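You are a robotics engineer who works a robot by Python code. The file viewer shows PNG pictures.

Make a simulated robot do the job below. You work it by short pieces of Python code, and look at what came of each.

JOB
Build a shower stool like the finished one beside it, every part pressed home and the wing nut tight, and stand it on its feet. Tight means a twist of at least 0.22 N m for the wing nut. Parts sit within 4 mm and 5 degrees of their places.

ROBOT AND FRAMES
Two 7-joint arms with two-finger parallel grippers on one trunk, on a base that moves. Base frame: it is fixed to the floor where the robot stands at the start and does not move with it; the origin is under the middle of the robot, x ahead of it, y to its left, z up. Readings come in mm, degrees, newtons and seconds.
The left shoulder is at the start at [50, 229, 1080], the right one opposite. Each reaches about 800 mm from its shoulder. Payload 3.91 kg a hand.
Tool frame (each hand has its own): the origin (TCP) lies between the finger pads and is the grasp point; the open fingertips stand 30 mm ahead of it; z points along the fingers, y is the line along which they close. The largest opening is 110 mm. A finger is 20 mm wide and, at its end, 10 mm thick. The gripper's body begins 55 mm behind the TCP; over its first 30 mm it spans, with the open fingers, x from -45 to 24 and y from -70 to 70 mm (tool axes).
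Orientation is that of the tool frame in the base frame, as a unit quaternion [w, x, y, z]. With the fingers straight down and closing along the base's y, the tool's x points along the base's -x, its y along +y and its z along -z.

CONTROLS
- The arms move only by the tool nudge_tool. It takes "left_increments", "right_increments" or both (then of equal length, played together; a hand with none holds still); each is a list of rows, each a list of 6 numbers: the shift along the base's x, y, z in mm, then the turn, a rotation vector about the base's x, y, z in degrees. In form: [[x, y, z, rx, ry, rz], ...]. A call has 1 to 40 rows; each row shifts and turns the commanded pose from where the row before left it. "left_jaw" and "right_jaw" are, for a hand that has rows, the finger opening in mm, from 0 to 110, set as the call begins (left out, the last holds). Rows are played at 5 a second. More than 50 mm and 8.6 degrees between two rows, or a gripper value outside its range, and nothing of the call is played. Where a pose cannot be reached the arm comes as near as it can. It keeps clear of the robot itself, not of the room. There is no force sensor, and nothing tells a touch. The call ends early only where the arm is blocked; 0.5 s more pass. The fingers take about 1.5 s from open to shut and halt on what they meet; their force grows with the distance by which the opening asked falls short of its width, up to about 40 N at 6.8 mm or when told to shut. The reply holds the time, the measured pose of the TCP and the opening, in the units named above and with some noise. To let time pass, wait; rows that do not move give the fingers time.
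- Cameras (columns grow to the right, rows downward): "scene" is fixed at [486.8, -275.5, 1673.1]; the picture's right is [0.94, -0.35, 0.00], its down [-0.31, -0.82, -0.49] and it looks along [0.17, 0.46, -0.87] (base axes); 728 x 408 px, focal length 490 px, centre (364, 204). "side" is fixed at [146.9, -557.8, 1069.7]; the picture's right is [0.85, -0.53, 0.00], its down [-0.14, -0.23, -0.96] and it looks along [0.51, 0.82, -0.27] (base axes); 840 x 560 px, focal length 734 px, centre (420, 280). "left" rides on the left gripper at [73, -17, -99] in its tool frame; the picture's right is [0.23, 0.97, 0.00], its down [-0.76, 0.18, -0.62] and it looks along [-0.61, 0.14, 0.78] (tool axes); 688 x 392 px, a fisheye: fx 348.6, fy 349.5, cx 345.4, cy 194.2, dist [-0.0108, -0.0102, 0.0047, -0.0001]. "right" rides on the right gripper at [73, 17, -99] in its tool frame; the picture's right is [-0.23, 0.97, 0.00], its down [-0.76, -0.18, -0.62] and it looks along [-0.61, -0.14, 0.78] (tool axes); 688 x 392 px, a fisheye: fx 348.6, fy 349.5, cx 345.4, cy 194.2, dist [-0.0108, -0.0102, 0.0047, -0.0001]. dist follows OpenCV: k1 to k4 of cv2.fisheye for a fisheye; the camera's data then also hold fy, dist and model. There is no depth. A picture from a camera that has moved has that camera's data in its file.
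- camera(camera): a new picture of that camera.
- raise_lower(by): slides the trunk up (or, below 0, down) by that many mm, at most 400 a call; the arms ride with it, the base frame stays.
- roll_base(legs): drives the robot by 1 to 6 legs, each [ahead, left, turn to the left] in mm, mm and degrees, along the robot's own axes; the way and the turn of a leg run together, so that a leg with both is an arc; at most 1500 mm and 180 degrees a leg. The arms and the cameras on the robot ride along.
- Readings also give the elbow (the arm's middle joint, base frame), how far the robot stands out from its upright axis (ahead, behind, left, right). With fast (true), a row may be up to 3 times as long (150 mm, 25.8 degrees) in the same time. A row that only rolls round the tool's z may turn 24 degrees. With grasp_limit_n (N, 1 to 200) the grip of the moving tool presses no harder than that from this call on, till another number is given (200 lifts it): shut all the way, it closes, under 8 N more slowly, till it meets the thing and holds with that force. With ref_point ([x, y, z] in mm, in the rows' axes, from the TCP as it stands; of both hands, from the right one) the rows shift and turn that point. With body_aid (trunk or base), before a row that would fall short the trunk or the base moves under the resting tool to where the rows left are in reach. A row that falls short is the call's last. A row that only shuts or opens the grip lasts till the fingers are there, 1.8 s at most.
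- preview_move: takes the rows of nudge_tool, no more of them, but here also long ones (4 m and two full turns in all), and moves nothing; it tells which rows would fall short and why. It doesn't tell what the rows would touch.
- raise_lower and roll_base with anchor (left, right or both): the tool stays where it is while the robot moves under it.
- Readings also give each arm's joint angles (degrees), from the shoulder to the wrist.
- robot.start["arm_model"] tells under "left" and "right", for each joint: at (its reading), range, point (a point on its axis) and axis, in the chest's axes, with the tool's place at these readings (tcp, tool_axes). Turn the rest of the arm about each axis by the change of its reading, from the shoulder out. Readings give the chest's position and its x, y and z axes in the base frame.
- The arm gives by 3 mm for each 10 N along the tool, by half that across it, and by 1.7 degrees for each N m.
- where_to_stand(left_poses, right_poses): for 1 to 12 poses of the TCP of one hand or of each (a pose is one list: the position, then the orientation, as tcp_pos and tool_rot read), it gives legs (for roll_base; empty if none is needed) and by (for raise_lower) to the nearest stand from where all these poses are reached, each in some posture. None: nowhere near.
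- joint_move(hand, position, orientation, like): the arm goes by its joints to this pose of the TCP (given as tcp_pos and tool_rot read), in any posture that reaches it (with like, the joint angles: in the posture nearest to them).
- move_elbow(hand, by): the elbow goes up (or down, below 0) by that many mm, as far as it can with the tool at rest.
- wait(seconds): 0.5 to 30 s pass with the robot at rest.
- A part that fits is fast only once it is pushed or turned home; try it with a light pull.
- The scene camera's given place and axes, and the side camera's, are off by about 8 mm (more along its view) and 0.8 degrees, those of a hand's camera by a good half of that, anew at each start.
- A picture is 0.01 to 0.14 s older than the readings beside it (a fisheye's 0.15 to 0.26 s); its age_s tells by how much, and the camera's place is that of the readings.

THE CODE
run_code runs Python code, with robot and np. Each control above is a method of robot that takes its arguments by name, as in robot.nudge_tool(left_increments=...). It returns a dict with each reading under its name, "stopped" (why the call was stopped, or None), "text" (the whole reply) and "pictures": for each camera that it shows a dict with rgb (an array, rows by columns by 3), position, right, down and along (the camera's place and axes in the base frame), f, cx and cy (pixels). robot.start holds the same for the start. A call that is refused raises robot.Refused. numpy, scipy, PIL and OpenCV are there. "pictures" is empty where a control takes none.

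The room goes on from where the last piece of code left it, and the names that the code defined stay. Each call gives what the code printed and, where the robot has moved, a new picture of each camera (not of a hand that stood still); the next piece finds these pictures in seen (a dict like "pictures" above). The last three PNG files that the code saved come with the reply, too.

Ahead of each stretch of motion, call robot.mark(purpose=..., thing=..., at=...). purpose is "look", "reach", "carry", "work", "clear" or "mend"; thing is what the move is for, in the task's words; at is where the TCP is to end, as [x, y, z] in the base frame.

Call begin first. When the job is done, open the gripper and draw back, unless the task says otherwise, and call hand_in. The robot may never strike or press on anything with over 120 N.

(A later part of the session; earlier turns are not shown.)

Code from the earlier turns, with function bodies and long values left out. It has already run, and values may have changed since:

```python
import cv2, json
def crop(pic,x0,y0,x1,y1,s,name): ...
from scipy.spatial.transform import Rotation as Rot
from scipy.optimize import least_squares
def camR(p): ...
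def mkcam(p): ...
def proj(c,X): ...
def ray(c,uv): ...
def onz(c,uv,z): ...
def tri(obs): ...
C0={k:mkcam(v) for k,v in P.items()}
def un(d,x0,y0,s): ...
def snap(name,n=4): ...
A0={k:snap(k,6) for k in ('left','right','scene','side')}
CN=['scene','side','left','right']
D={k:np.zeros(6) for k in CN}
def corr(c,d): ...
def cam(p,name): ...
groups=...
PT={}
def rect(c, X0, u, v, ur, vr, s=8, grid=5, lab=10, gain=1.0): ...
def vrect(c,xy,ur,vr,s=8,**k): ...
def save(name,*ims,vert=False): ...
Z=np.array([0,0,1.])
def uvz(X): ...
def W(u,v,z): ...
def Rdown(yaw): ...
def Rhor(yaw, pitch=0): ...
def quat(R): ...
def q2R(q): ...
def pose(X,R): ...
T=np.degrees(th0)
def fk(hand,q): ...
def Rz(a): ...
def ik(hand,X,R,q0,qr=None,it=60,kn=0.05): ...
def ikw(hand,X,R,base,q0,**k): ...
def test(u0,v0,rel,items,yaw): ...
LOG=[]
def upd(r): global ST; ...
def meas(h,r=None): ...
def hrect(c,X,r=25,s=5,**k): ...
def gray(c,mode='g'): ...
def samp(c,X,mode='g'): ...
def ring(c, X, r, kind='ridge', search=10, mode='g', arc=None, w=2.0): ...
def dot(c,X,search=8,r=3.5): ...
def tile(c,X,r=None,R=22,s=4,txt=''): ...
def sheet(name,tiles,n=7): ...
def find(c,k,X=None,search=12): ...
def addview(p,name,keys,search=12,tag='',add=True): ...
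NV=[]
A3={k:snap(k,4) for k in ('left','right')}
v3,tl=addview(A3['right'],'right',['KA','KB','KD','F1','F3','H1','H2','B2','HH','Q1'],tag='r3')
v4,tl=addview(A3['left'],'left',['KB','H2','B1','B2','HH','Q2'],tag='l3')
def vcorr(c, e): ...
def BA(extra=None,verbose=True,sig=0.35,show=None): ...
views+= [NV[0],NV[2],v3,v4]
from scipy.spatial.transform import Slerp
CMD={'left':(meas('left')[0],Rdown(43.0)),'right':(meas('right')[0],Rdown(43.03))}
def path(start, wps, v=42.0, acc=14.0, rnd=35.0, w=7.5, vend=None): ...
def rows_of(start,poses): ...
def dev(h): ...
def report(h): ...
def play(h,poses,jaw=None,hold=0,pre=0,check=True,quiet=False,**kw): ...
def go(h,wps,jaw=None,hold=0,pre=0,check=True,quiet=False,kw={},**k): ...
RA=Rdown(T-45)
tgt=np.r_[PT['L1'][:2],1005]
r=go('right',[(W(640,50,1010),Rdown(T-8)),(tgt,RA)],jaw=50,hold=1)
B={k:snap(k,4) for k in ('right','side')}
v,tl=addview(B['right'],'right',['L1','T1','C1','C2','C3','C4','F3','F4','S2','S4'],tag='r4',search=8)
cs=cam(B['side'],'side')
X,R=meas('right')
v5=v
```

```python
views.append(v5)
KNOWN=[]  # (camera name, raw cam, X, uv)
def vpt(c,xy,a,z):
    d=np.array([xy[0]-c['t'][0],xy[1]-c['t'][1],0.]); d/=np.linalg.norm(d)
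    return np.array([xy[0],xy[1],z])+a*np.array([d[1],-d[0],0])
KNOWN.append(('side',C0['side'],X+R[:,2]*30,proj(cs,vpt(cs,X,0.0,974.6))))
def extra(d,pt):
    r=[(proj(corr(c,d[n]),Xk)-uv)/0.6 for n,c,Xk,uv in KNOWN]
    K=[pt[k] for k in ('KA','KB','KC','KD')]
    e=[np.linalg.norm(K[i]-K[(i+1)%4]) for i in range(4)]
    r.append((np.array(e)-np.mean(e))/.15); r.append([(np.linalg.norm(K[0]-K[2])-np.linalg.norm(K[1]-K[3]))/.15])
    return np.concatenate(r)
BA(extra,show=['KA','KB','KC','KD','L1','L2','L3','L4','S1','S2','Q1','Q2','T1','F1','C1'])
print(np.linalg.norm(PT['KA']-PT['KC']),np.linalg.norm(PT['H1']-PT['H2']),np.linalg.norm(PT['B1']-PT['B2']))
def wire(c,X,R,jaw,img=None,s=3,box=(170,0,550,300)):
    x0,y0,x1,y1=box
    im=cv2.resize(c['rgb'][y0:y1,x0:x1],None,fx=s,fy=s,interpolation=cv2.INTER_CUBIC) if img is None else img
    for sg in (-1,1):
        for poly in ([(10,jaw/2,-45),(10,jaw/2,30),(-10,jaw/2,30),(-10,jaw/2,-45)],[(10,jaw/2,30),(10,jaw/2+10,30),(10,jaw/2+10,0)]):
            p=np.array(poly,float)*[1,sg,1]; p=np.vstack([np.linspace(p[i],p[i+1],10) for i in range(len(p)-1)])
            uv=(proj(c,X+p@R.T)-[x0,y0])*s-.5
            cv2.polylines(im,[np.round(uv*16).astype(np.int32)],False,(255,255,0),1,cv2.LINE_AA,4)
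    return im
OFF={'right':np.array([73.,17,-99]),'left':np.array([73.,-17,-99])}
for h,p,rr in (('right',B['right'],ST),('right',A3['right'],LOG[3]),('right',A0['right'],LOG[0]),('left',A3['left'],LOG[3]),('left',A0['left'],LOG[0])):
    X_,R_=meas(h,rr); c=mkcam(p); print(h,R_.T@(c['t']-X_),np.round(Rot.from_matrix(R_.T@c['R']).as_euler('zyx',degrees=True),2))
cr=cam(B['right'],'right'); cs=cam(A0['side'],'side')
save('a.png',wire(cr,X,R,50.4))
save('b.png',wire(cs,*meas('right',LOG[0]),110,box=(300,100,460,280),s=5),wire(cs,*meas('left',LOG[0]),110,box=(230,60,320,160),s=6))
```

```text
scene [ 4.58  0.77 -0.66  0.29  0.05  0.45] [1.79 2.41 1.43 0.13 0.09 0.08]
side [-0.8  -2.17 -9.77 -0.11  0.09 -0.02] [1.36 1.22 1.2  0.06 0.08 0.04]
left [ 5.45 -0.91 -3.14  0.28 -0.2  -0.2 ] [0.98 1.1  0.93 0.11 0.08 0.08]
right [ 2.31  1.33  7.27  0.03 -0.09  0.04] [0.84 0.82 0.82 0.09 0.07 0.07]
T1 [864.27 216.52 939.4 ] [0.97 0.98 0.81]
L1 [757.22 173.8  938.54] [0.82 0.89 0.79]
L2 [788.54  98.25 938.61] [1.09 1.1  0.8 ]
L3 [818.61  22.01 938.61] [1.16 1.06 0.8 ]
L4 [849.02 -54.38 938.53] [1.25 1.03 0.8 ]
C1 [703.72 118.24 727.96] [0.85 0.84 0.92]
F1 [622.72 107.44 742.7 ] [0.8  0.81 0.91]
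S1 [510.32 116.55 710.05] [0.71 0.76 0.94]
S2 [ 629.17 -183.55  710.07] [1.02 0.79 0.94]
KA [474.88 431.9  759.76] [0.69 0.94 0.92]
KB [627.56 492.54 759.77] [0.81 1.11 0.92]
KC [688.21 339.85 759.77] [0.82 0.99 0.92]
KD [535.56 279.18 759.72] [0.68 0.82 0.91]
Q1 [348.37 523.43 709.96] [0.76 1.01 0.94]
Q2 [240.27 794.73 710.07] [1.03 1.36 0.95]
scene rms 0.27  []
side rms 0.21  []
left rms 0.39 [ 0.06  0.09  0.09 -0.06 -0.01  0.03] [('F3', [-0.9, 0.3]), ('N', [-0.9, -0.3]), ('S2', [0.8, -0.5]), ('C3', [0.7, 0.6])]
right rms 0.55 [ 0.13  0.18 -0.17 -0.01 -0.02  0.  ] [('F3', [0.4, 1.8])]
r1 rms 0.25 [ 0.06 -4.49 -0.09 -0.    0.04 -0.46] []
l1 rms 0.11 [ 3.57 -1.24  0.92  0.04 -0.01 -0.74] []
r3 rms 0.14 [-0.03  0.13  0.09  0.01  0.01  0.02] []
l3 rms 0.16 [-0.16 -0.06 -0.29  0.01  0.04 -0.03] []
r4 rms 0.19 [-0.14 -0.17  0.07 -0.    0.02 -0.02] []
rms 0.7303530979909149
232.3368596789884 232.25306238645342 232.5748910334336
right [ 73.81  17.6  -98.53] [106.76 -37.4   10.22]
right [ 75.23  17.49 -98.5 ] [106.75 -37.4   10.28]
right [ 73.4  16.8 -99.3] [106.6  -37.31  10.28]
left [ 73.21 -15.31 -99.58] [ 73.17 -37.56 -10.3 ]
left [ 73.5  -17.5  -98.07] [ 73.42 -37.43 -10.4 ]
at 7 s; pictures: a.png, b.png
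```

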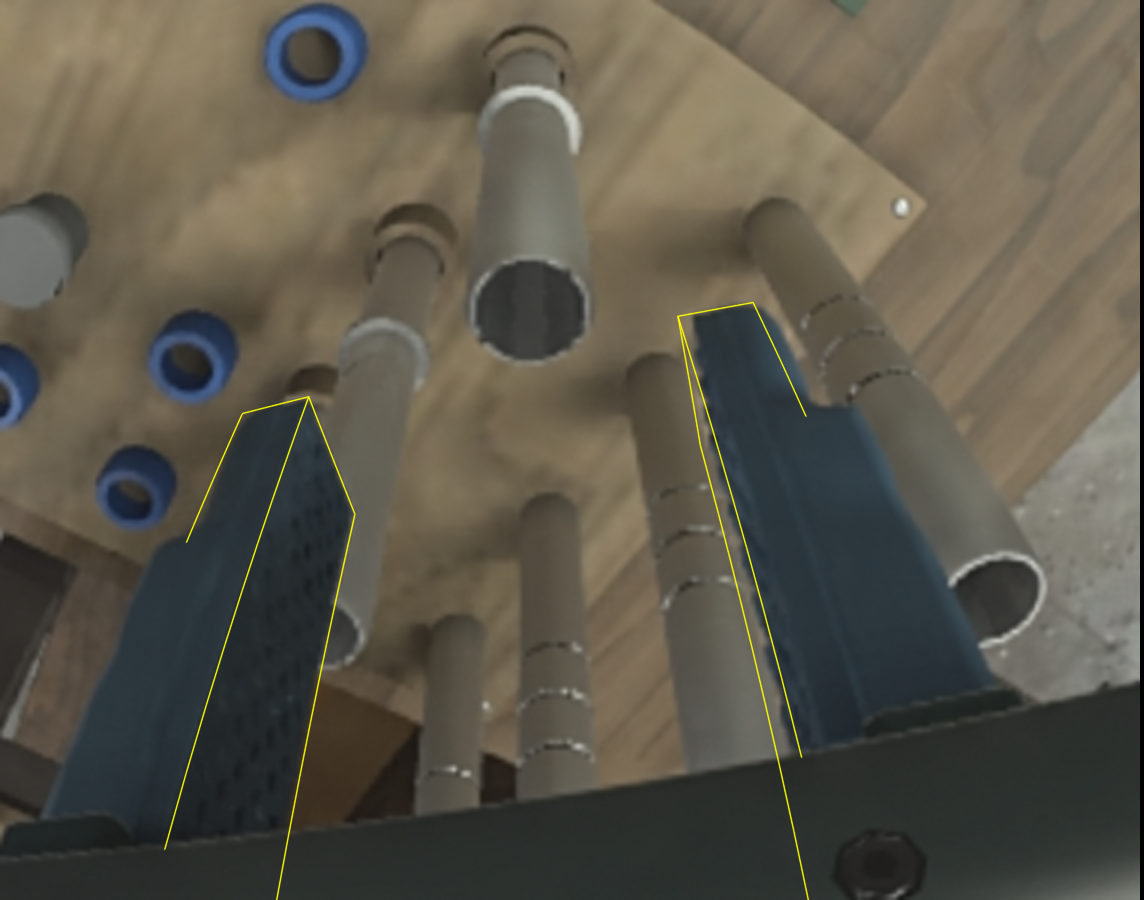

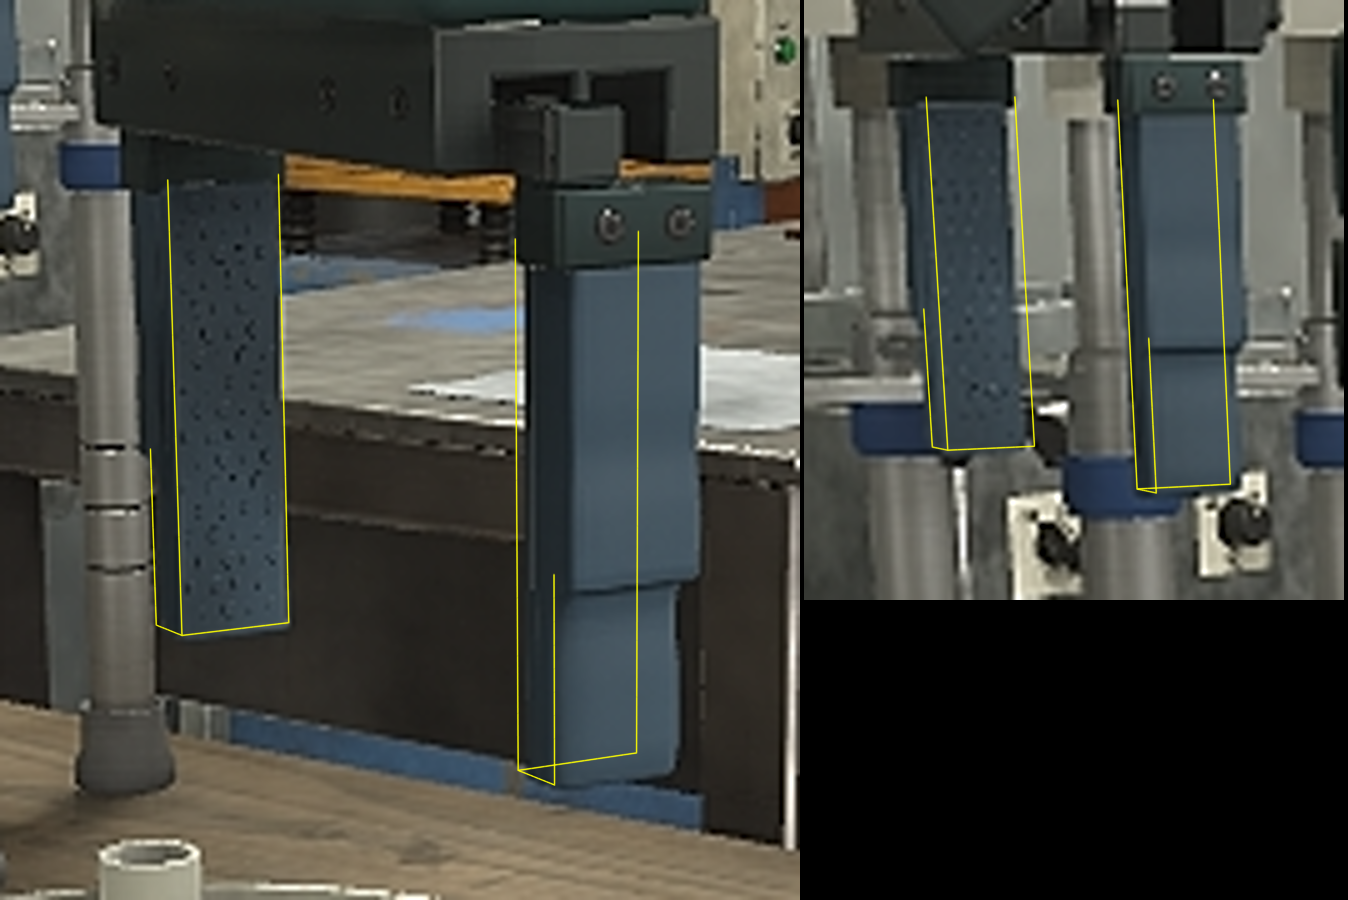

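```python
# nominal camera in the tool frame
Rn={}
for h,sg in (('right',1),('left',-1)):
    al=np.array([-73.4,-17.1*sg,0]); a=np.radians(38.5); d=al/np.linalg.norm(al)
    along=d*np.sin(a)+Z*np.cos(a); down=d*np.cos(a)-Z*np.sin(a); Rn[h]=np.array([np.cross(down,along),down,along]).T
    print(h,Rn[h].T,(meas(h,LOG[0])[1].T@C0[h]['R']).T)
OFF={'right':np.array([73.4,17.1,-98.7]),'left':np.array([73.4,-17.1,-98.7])}
def toolcam(h,p):   # camera expressed in the tool frame
    c=mkcam(p); c['R']=Rn[h]; c['t']=OFF[h].copy(); return corr(c,D[h])
def est(h,p=None):
    X,R=meas(h)
    p=p or robot.camera(camera=h)['pictures'][h]
    c=mkcam(p); Rc=c['R']@Rn[h].T
    Rm=Rot.from_matrix(np.array([R,Rc])).mean(weights=[.35,.65]).as_matrix()
    return (X+c['t']-Rm@OFF[h])/2,Rm
def worldcam(h,p):
    X,R=est(h,p); c=toolcam(h,p); c['t']=X+R@c['t']; c['R']=R@c['R']; return c,X,R
def aim(h,X,R):  # commanded pose that should land on (X,R), given the present offset
    Xe,Re=est(h); return np.array(X,float)+CMD[h][0]-Xe, (CMD[h][1]@Re.T)@R
Xe,Re=est('right'); print(Xe,np.degrees(Rot.from_matrix(Re@RA.T).as_rotvec()))
robot.mark(purpose='reach',thing='leg',at=[*map(float,PT['L1'][:2]),914])
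r=go('right',[aim('right',np.r_[PT['L1'][:2],914],RA)],jaw=40,hold=1)
p=snap('right',3); c,Xe,Re=worldcam('right',p); print(Xe,np.degrees(Rot.from_matrix(Re@RA.T).as_rotvec()))
cs=cam(snap('side',3),'side')
save('a.png',wire(c,Xe,Re,ST['right_gripper_width']))
save('b.png',vrect(cs,Xe,(-50,50),(860,980),6))
```

```text
right [[-0.23  0.97 -0.  ]
 [-0.76 -0.18 -0.62]
 [-0.61 -0.14  0.78]] [[-0.23  0.97  0.  ]
 [-0.76 -0.18 -0.62]
 [-0.61 -0.14  0.78]]
left [[ 0.23  0.97  0.  ]
 [-0.76  0.18 -0.62]
 [-0.61  0.14  0.78]] [[ 0.23  0.97 -0.  ]
 [-0.76  0.18 -0.62]
 [-0.61  0.14  0.78]]
[ 755.66  171.4  1004.35] [0.09 0.13 0.2 ]
right t 8.3 tcp [758.5 174.8 915.7] dev [ 0.45 -0.62  1.05] [-0.18 -0.05  0.01] jaw 40.5 q [ 96.  64. -94.  85. -88.  92. -93.] elbow [ 534. -307. 1092.] chest z 1077.7 stopped None
[758.47 174.15 916.04] [-0.29 -0.14 -0.24]
at 8 s; pictures: scene, right, side, a.png, b.png
```

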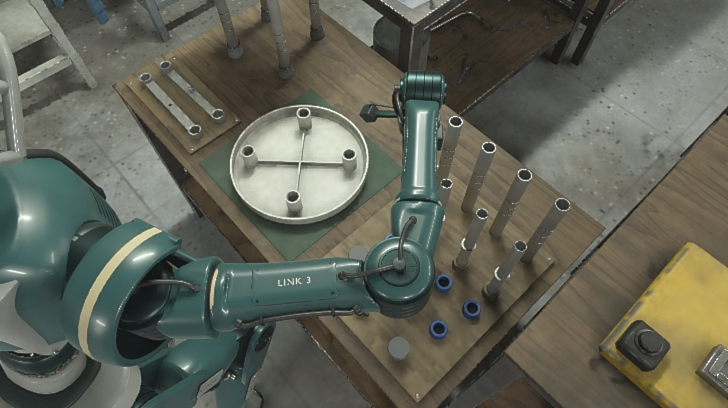

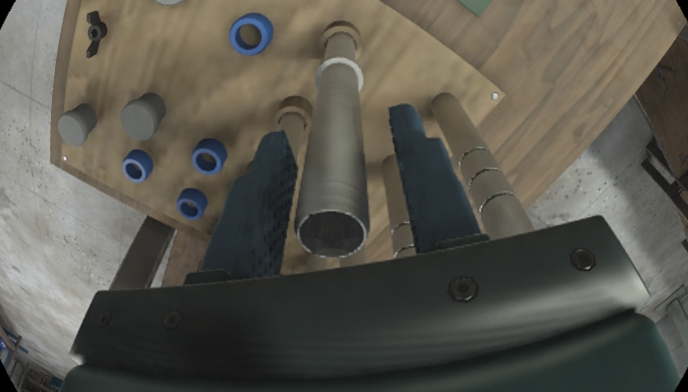

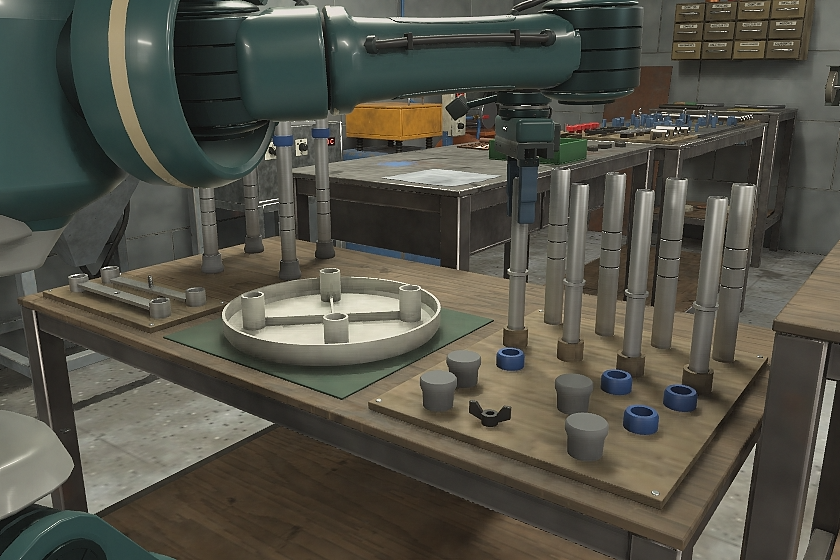

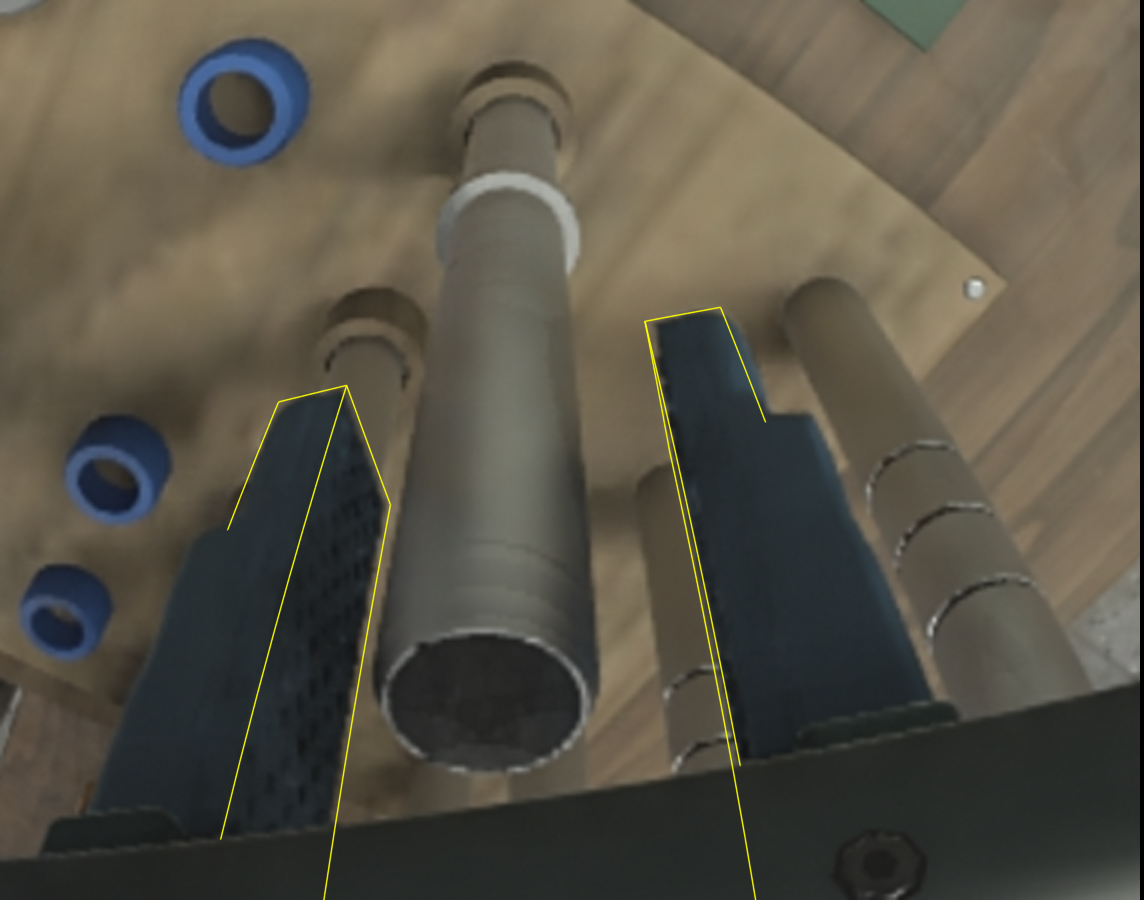

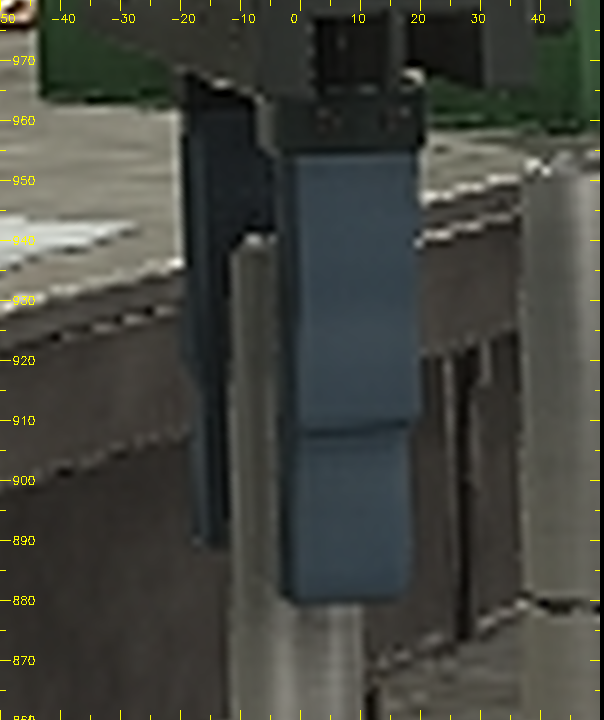

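```python
v,tl=addview(p,'right',['L1','C1','C2','C3','C4','F3','F4','S2','S4'],tag='r5',search=5)
views.append(v); KNOWN.append(('side',C0['side'],Xe+Re[:,2]*30,proj(cs,vpt(cs,Xe,0.0,884.6))))
BA(extra,show=['KA','KB','KC','KD','L1','L2','L3','L4','S1','T1'])
ct=toolcam('right',p)
for z in (-20,-22,-24):
    print(z,ring(ct,[0,0,z],10,'ridge',4,w=.7))
sheet('a.png',tl,5)
```

```text
r5 L1 [ 1.9 -3.3] r 10.1 e 0.17 | r5 C1 [ 0.2 -2.6] r 13.8 e 0.11 | r5 C2 [ 0.6 -3.2] r 13.8 e 0.11 | r5 C3 [ 1.  -3.6] r 13.9 e 0.21 | r5 C4 [ 0.2 -3.7] r 13.7 e 0.18 | r5 F3 [-0.4 -4.2] r 19.9 e 0.26 | r5 F4 [-1.4 -4.8] r 19.8 e 0.20 | r5 S2 [-1.5 -5. ] r 3.5 e 0.00 | r5 S4 [ 1.8 -3.5] r 3.5 e 0.00 | 
scene [ 3.19  0.51 -1.16  0.24  0.1   0.53] [1.76 2.38 1.37 0.13 0.09 0.08]
side [ -2.83  -2.85 -10.34  -0.12   0.2    0.  ] [1.37 1.17 1.14 0.06 0.08 0.04]
left [ 4.4  -1.36 -4.04  0.25 -0.25 -0.13] [0.95 1.05 0.88 0.11 0.08 0.08]
right [ 1.61  0.64  6.44 -0.   -0.12  0.11] [0.8  0.74 0.75 0.08 0.07 0.07]
T1 [863.13 215.14 940.3 ] [0.92 0.98 0.71]
L1 [756.2  172.71 939.57] [0.77 0.87 0.69]
L2 [787.32  97.08 939.6 ] [1.05 1.07 0.7 ]
L3 [817.25  20.9  939.59] [1.13 1.02 0.7 ]
L4 [847.53 -55.44 939.52] [1.23 0.98 0.7 ]
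S1 [509.37 115.65 711.27] [0.68 0.73 0.82]
KA [474.51 430.53 760.89] [0.62 0.93 0.81]
KB [627.05 490.83 760.91] [0.72 1.09 0.81]
KC [687.36 338.29 760.92] [0.74 0.96 0.81]
KD [534.84 277.96 760.84] [0.62 0.79 0.81]
scene rms 0.27  []
side rms 0.21  []
left rms 0.41 [ 0.09  0.13  0.1  -0.05 -0.01  0.03] [('F3', [-0.9, 0.3]), ('F4', [-0.9, 0.1]), ('N', [-0.9, -0.3]), ('S2', [0.8, -0.6]), ('C3', [0.9, 0.7])]
right rms 0.56 [ 0.18  0.16 -0.06 -0.   -0.03 -0.01] [('F3', [0.4, 1.8])]
r1 rms 0.25 [-0.   -4.32  0.18 -0.02  0.03 -0.49] []
l1 rms 0.11 [ 3.56 -1.21  0.9   0.04 -0.01 -0.74] []
r3 rms 0.14 [-0.01  0.04  0.33  0.   -0.    0.01] []
l3 rms 0.16 [-0.16 -0.14 -0.31  0.    0.04 -0.03] []
r4 rms 0.16 [ 0.16 -1.15  0.39 -0.03  0.03 -0.07] []
r5 rms 0.23 [-0.31  0.9  -1.01  0.04 -0.01  0.07] []
rms 0.7629305629281289
-20 (array([ -3.21,  -3.62, -20.  ]), np.float64(10.194289693678071), np.float64(0.0984850773129633), np.float64(0.9722222222222222))
-22 (array([ -1.27,  -3.05, -22.  ]), np.float64(9.925048918334307), np.float64(0.09900985806593887), np.float64(0.9722222222222222))
-24 (array([  0.67,  -2.48, -24.  ]), np.float64(9.651928114686372), np.float64(0.0974828193466788), np.float64(0.9722222222222222))
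at 8 s; pictures: a.png
```

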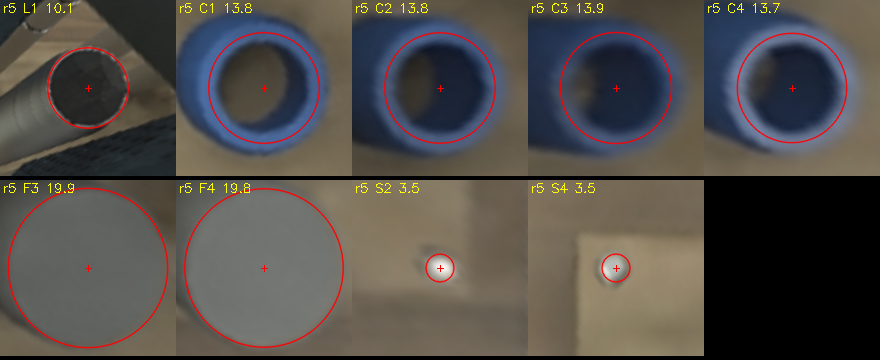

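```python
X,R=CMD['right']
r=play('right',[(X+R@[0,-2.7,0],R)],jaw=0,hold=3)
p=snap('right',2); ct=toolcam('right',p); print(ring(ct,[0,0,-23.5],10,'ridge',4,w=.7))
G0=meas('right')
save('a.png',wire(ct,np.zeros(3),np.eye(3),ST['right_gripper_width']))
```

```text
right t 9.2 tcp [757.1 174.5 915.9] dev [0.12 1.56 1.25] [-0.07 -0.07  0.15] jaw 21.2 q [ 96.  64. -94.  86. -88.  92. -93.] elbow [ 530. -309. 1092.] chest z 1077.7 stopped None
(array([ -0.55,  -0.4 , -23.5 ]), np.float64(9.6912292093129), np.float64(0.09664428097577549), np.float64(1.0))
at 9 s; pictures: scene, right, side, a.png
```

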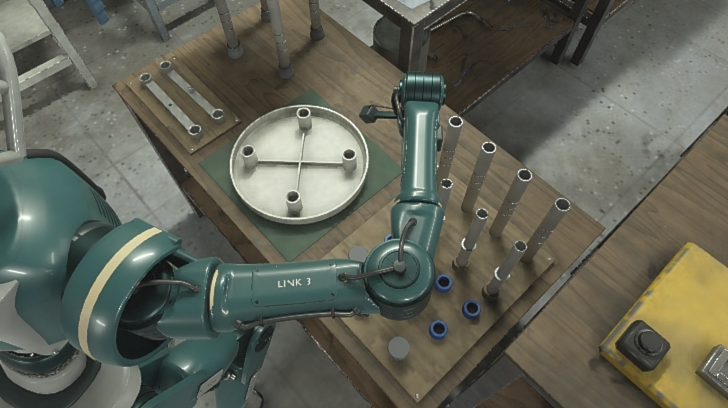

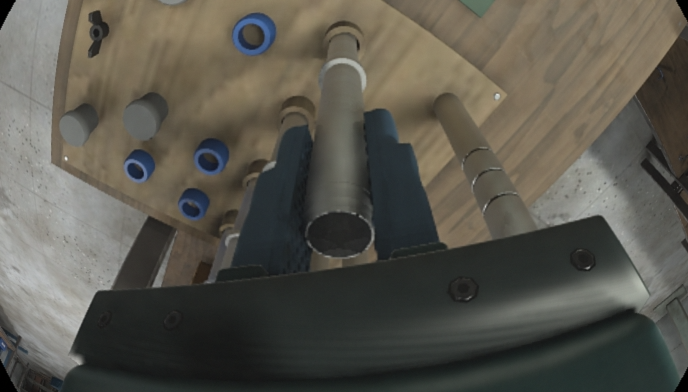

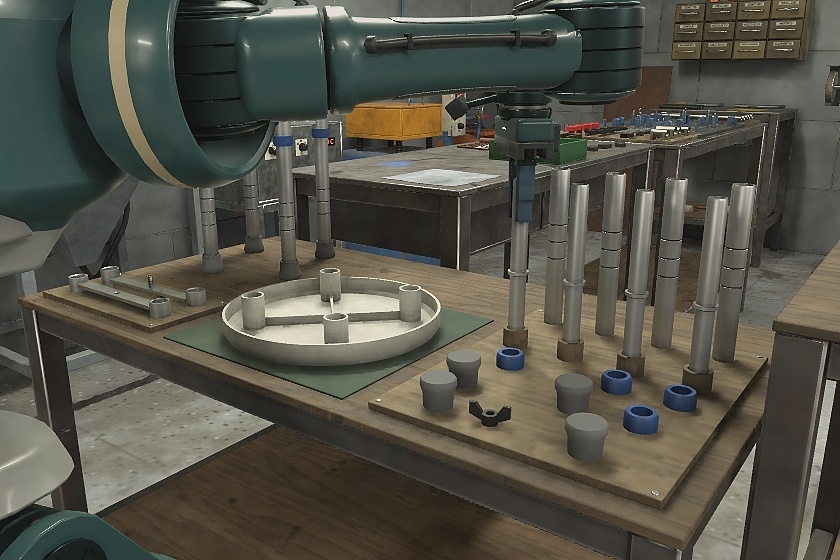

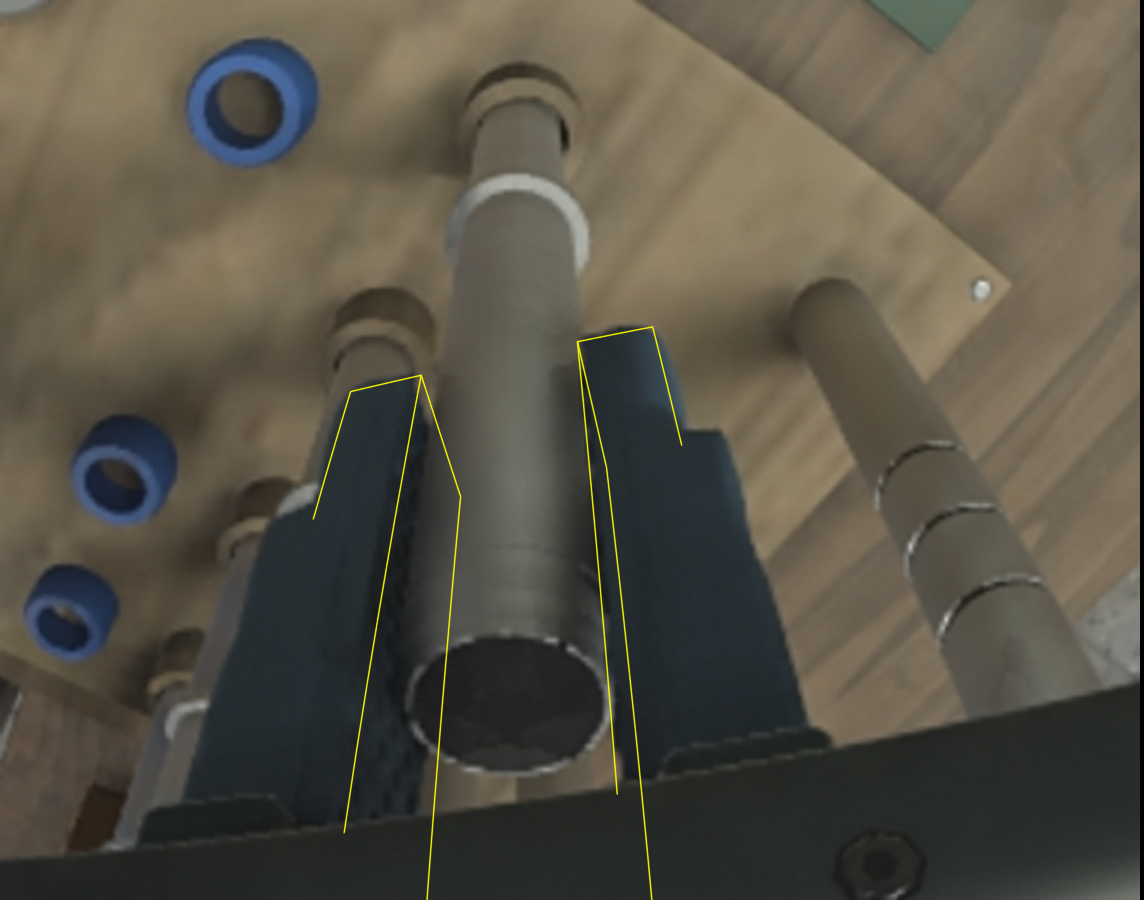

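```python
X,R=CMD['right']
K=PT['KB']
robot.mark(purpose='carry',thing='leg',at=[*map(float,K[:2]),935])
r=go('right',[(X+[0,0,75],RA),(np.r_[K[:2],990],RA),(np.r_[K[:2],973],RA)],rnd=[35,12],hold=2)
def look(h='right',n=3):
    p=snap(h,n); c,Xe,Re=worldcam(h,p); print('est',Xe,'tilt',np.degrees(Rot.from_matrix(Re@CMD[h][1].T).as_rotvec())); return p,c,Xe,Re
p,c,Xe,Re=look(); ps=snap('side',3); cs=cam(ps,'side')
crop(p,280,0,420,110,8,'a.png')
save('b.png',vrect(cs,K,(-40,40),(720,820),8))
```

```text
right t 12.3 tcp [625.  491.1 972.9] dev [-2.05  0.27 -0.1 ] [-0.14 -0.09 -0.05] jaw 21.2 q [ 98.   7. -90.  43. -85.  97. -78.] elbow [ 586.  -17. 1124.] chest z 1079.2 stopped None
est [625.12 491.2  972.67] tilt [-0.17 -0.1  -0.15]
at 12 s; pictures: scene, right, side, a.png, b.png
```

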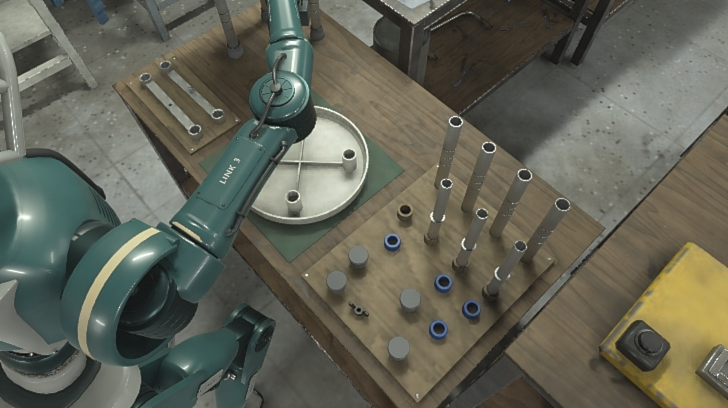

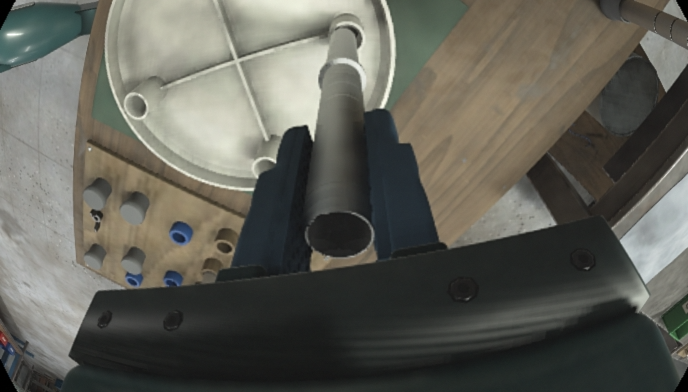

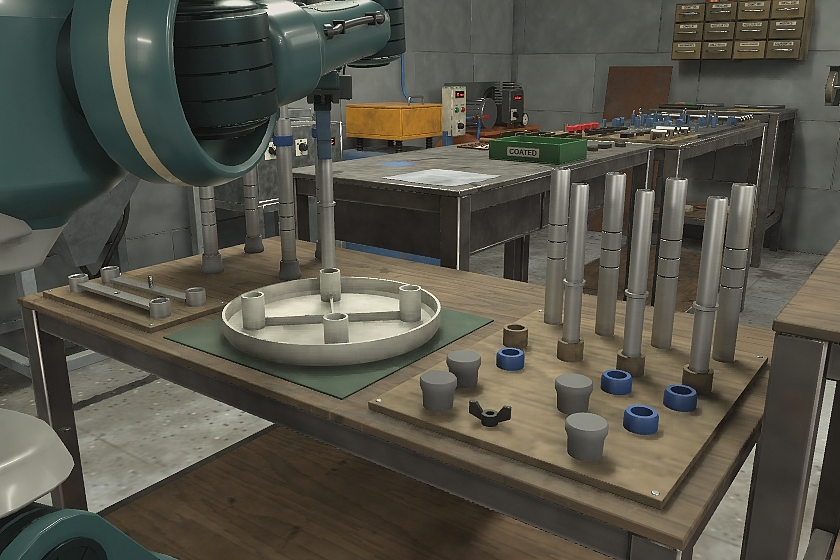

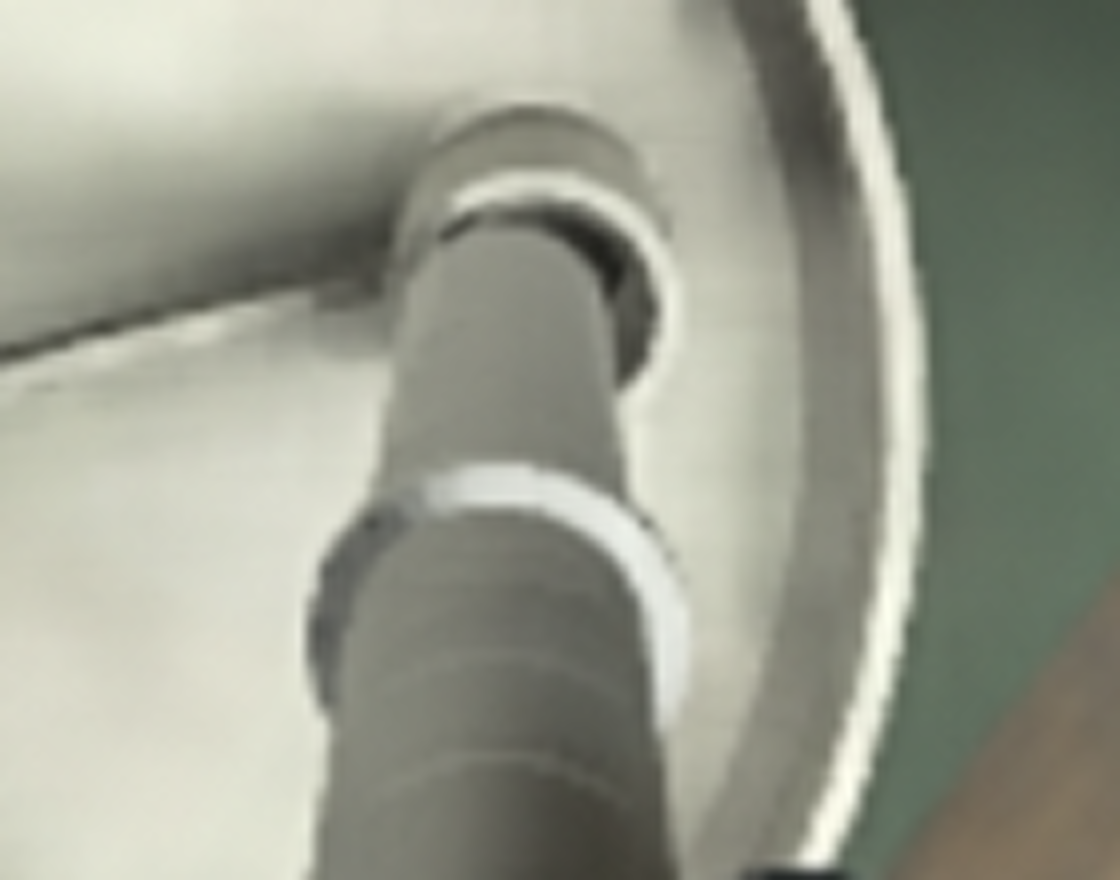

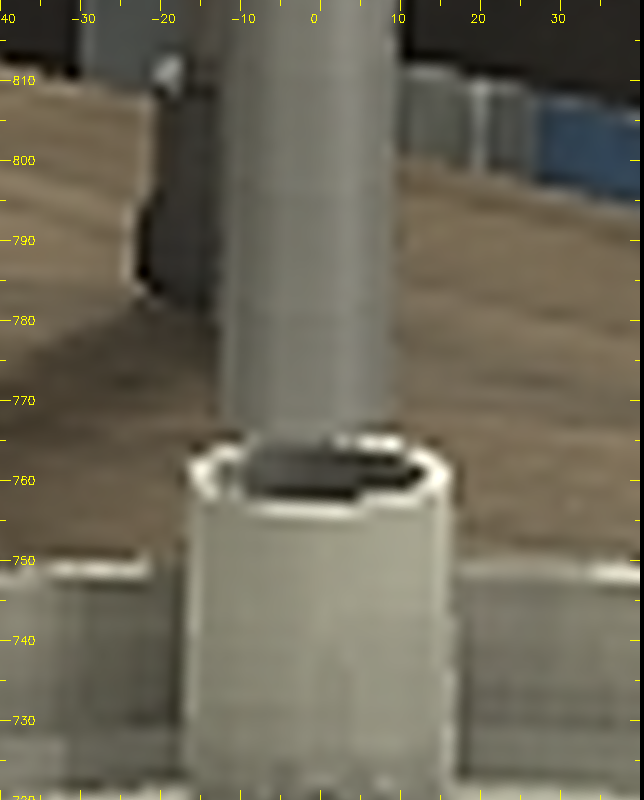

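```python
ct=toolcam('right',p)
def trect(ct,z,marks=(),R=24,s=10,c0=(0,0)):
    im=rect(ct,[c0[0],c0[1],z],[0,1,0],[1,0,0],(-R,R),(-R,R),s).copy()
    for X,r,col in marks:
        an=np.radians(np.arange(0,360,6.)); Pp=np.array(X)+r*np.stack([np.cos(an),np.sin(an),0*an],-1)
        Q=onz(ct,proj(ct,Pp),z)
        for q in Q: cv2.circle(im,(int(round((q[1]-c0[1]+R)*s-.5)),int(round((R-q[0]+c0[0])*s-.5))),1,col,-1)
    return im
a=ring(ct,[0,-1,205.5],10.5,'down',3,arc=(-45,80),w=1.2); print('leg end',a)
b=ring(ct,[0,2,211.8],14.8,'ridge',4,arc=(-25,125),w=1.6); print('socket',b)
bd=ring(ct,[0,0,101],14,'down',3,arc=(-20,100),w=1); print('bead',bd)
save('a.png',trect(ct,208,[(a[0],a[1],(255,0,0)),(b[0],b[1],(0,90,255))],s=14))
v,tl=addview(p,'right',['KD','F1','F2','C1','S1'],tag='r6',search=6); v6=v
print('leg end world',Xe+Re@a[0],'socket world',Xe+Re@b[0],K)
```

```text
leg end (array([  1.02,  -0.23, 205.5 ]), np.float64(10.558233627248422), np.float64(0.10803635401526623), np.float64(1.0))
socket (array([ -0.37,   2.38, 211.8 ]), np.float64(14.819902664322896), np.float64(0.09898826906467839), np.float64(1.0))
bead (array([  0.6 ,  -0.71, 101.  ]), np.float64(14.000258409217617), np.float64(0.10288728034385741), np.float64(0.875))
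r6 KD [-0.1  1.9] r 15.0 e 0.10 | r6 F1 [-0.4  1.3] r 18.8 e 0.22 | r6 F2 [-0.2  0.2] r 19.8 e 0.40 | r6 C1 [-0.3  1.7] r 13.5 e 0.30 | r6 S1 [-0.2  0.5] r 3.5 e 0.00 | 
leg end world [624.44 490.78 767.17] socket world [626.75 492.62 760.86] [627.05 490.83 760.91]
at 12 s; pictures: a.png
```

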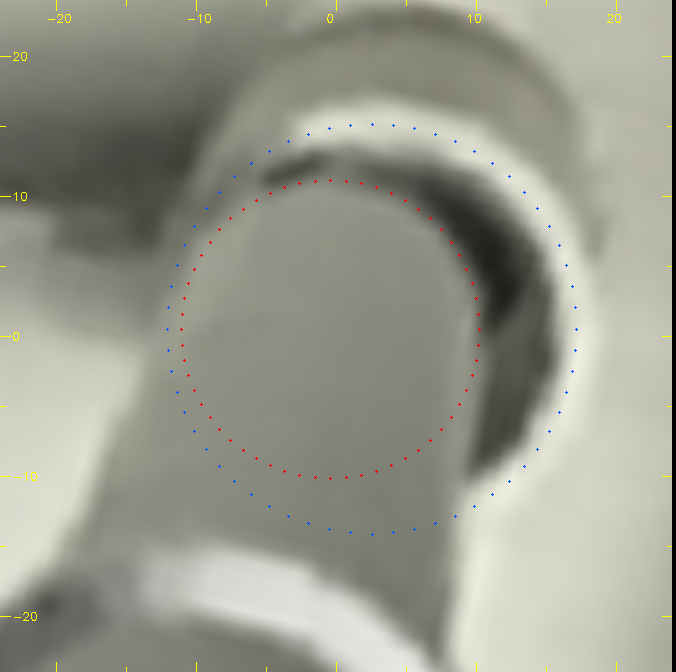

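```python
views.append(v6)
d=Re@np.r_[(b[0]-a[0])[:2],0]
X,R=CMD['right']; X1=X+d
r=play('right',[(X1-[0,0,1],R),(X1-[0,0,3],R),(X1-[0,0,7],R),(X1-[0,0,13],R),(X1-[0,0,21],R),(X1-[0,0,27],R)],hold=1)
p,c,Xe,Re=look(); ct=toolcam('right',p)
print(ring(ct,[0,0,-23.5],10,'ridge',4,w=.7)); print(ring(ct,[0,0,Xe[2]-760.9],14.8,'ridge',4,arc=(-50,100),w=1.6))
cs=cam(snap('side',3),'side'); save('b.png',vrect(cs,K,(-40,40),(700,870),6))
```

```text
right t 14.0 tcp [628.6 493.8 946.4] dev [-0.75  1.12  0.4 ] [-0.11  0.02 -0.19] jaw 21.2 q [ 96.   7. -91.  42. -86.  95. -78.] elbow [ 585.  -15. 1110.] chest z 1079.2 stopped None
est [628.62 493.27 946.39] tilt [-0.24  0.   -0.17]
(array([ -0.63,  -0.48, -23.5 ]), np.float64(9.702945595251231), np.float64(0.10478006145847019), np.float64(1.0))
(array([  1.9 ,  -0.69, 185.49]), np.float64(14.826950053967122), np.float64(0.0018903400450831498), np.float64(1.0))
at 14 s; pictures: scene, right, side, b.png
```

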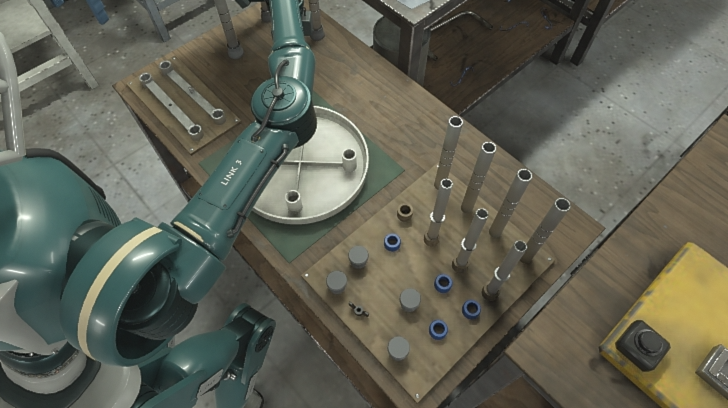

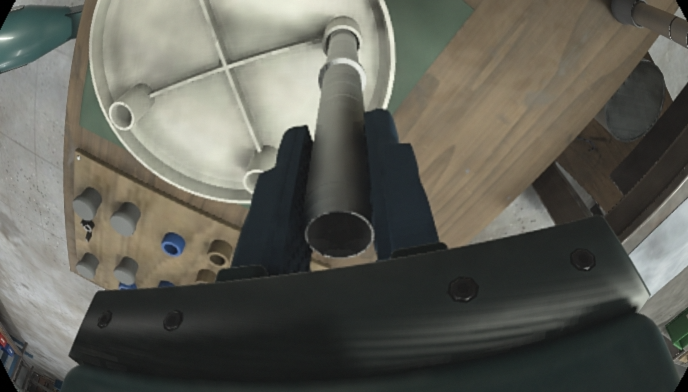

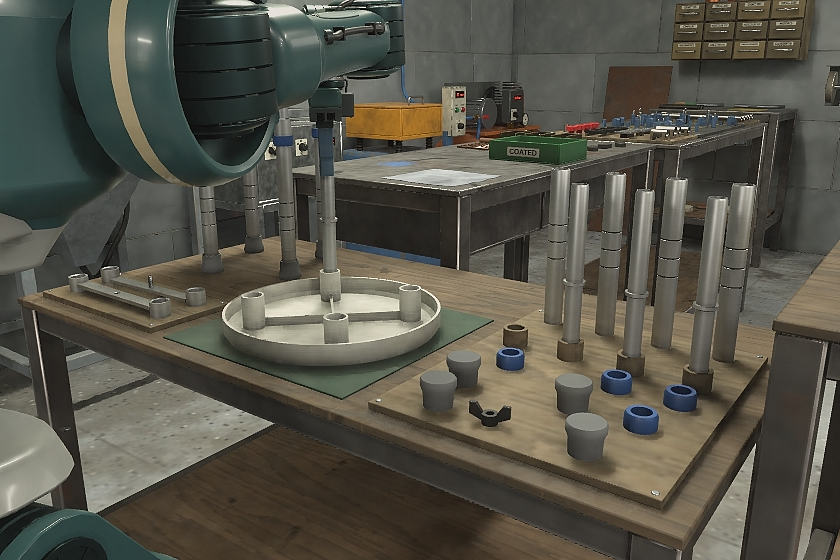

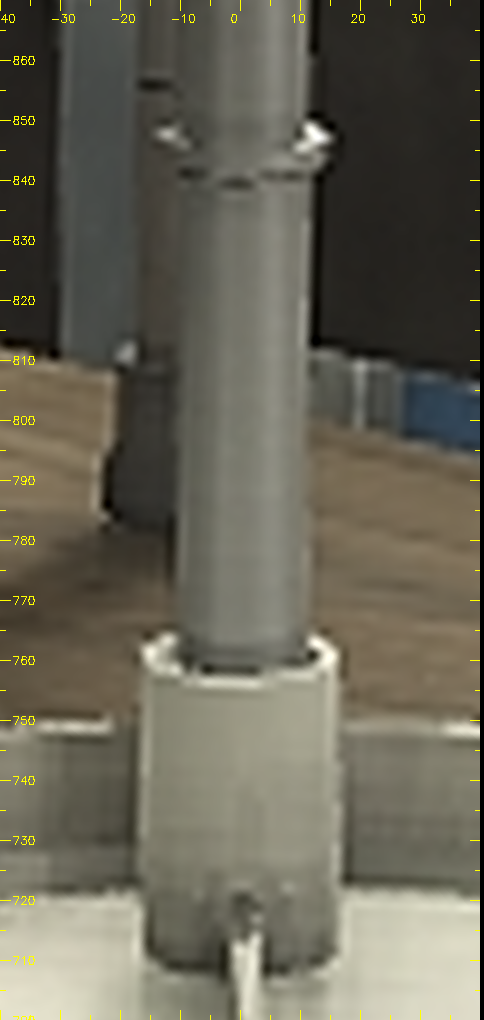

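```python
robot.mark(purpose='work',thing='leg',at=[*map(float,K[:2]),931])
X,R=CMD['right']
r=play('right',[(X-[0,0,d_],R) for d_ in (5,10,14,17,20,22)],hold=1)
p,c,Xe,Re=look(); ct=toolcam('right',p)
print(CMD['right'][0],ring(ct,[0,0,-23.5],10,'ridge',4,w=.7))
cs=cam(snap('side',3),'side'); save('b.png',vrect(cs,K,(-40,40),(700,870),6))
```

```text
right t 15.6 tcp [627.6 492.8 930.8] dev [-1.75  0.12  6.8 ] [-0.02 -0.11 -0.05] jaw 21.2 q [ 94.   8. -91.  43. -86.  93. -78.] elbow [ 586.  -19. 1104.] chest z 1079.7 stopped None
est [627.06 492.14 930.7 ] tilt [-0.06 -0.04 -0.06]
[629.35 492.68 924.  ] (array([ -0.6,  -0.5, -23.5]), np.float64(9.720558553732424), np.float64(0.09937209392740787), np.float64(0.9861111111111112))
at 16 s; pictures: scene, right, side, b.png
```

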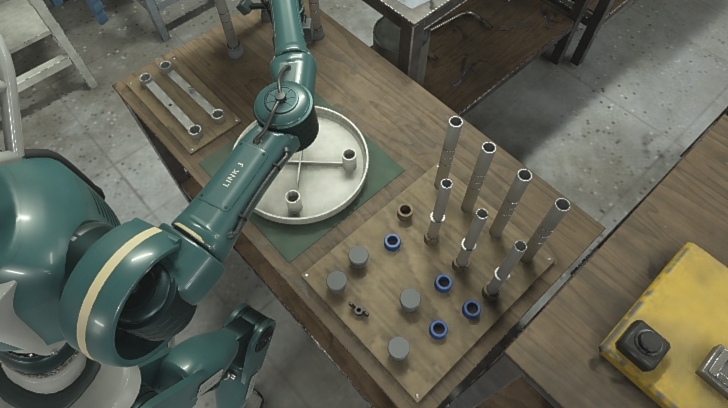

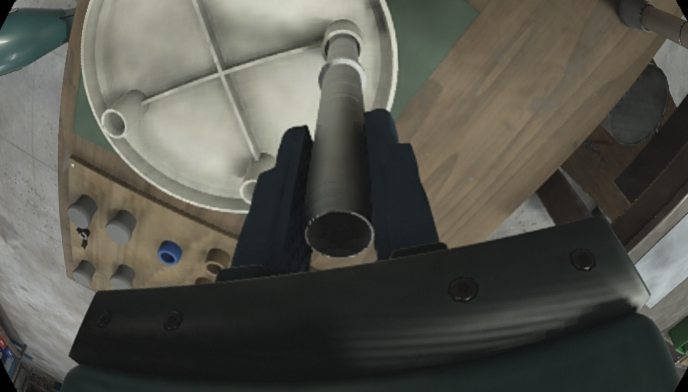

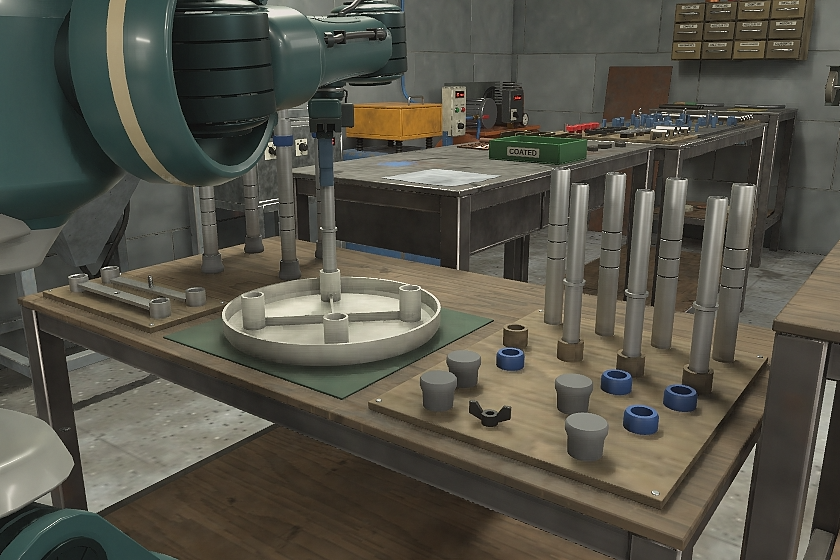

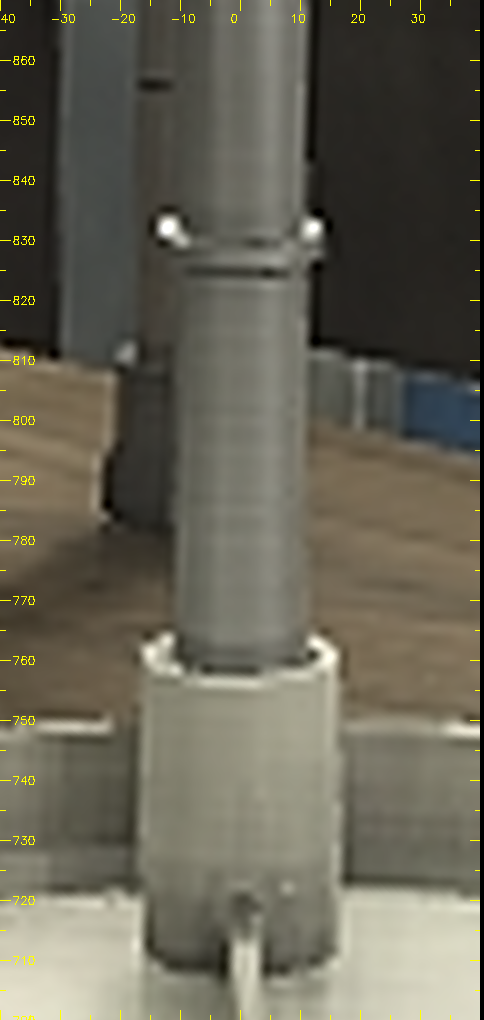

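```python
X,R=CMD['right']
r=play('right',[(X+[0,0,d_],R) for d_ in (5,9,11.5)],hold=1)
p,c,Xe,Re=look(); ct=toolcam('right',p)
print(CMD['right'][0],ring(ct,[0,0,-23.5],10,'ridge',4,w=.7))
cs2=cam(snap('side',3),'side'); save('b.png',vrect(cs,K,(-40,40),(700,870),6),vrect(cs2,K,(-40,40),(700,870),6))
```

```text
right t 16.8 tcp [629.  491.7 932.4] dev [-0.35 -0.98 -3.1 ] [ 0.07 -0.25 -0.19] jaw 21.2 q [ 95.   8. -91.  44. -87.  93. -77.] elbow [ 588.  -18. 1104.] chest z 1079.4 stopped None
est [629.17 491.98 932.48] tilt [ 0.13 -0.24 -0.2 ]
[629.35 492.68 935.5 ] (array([ -0.62,  -0.45, -23.5 ]), np.float64(9.71434232345032), np.float64(0.09795320243688455), np.float64(0.9861111111111112))
at 17 s; pictures: scene, side, b.png
```

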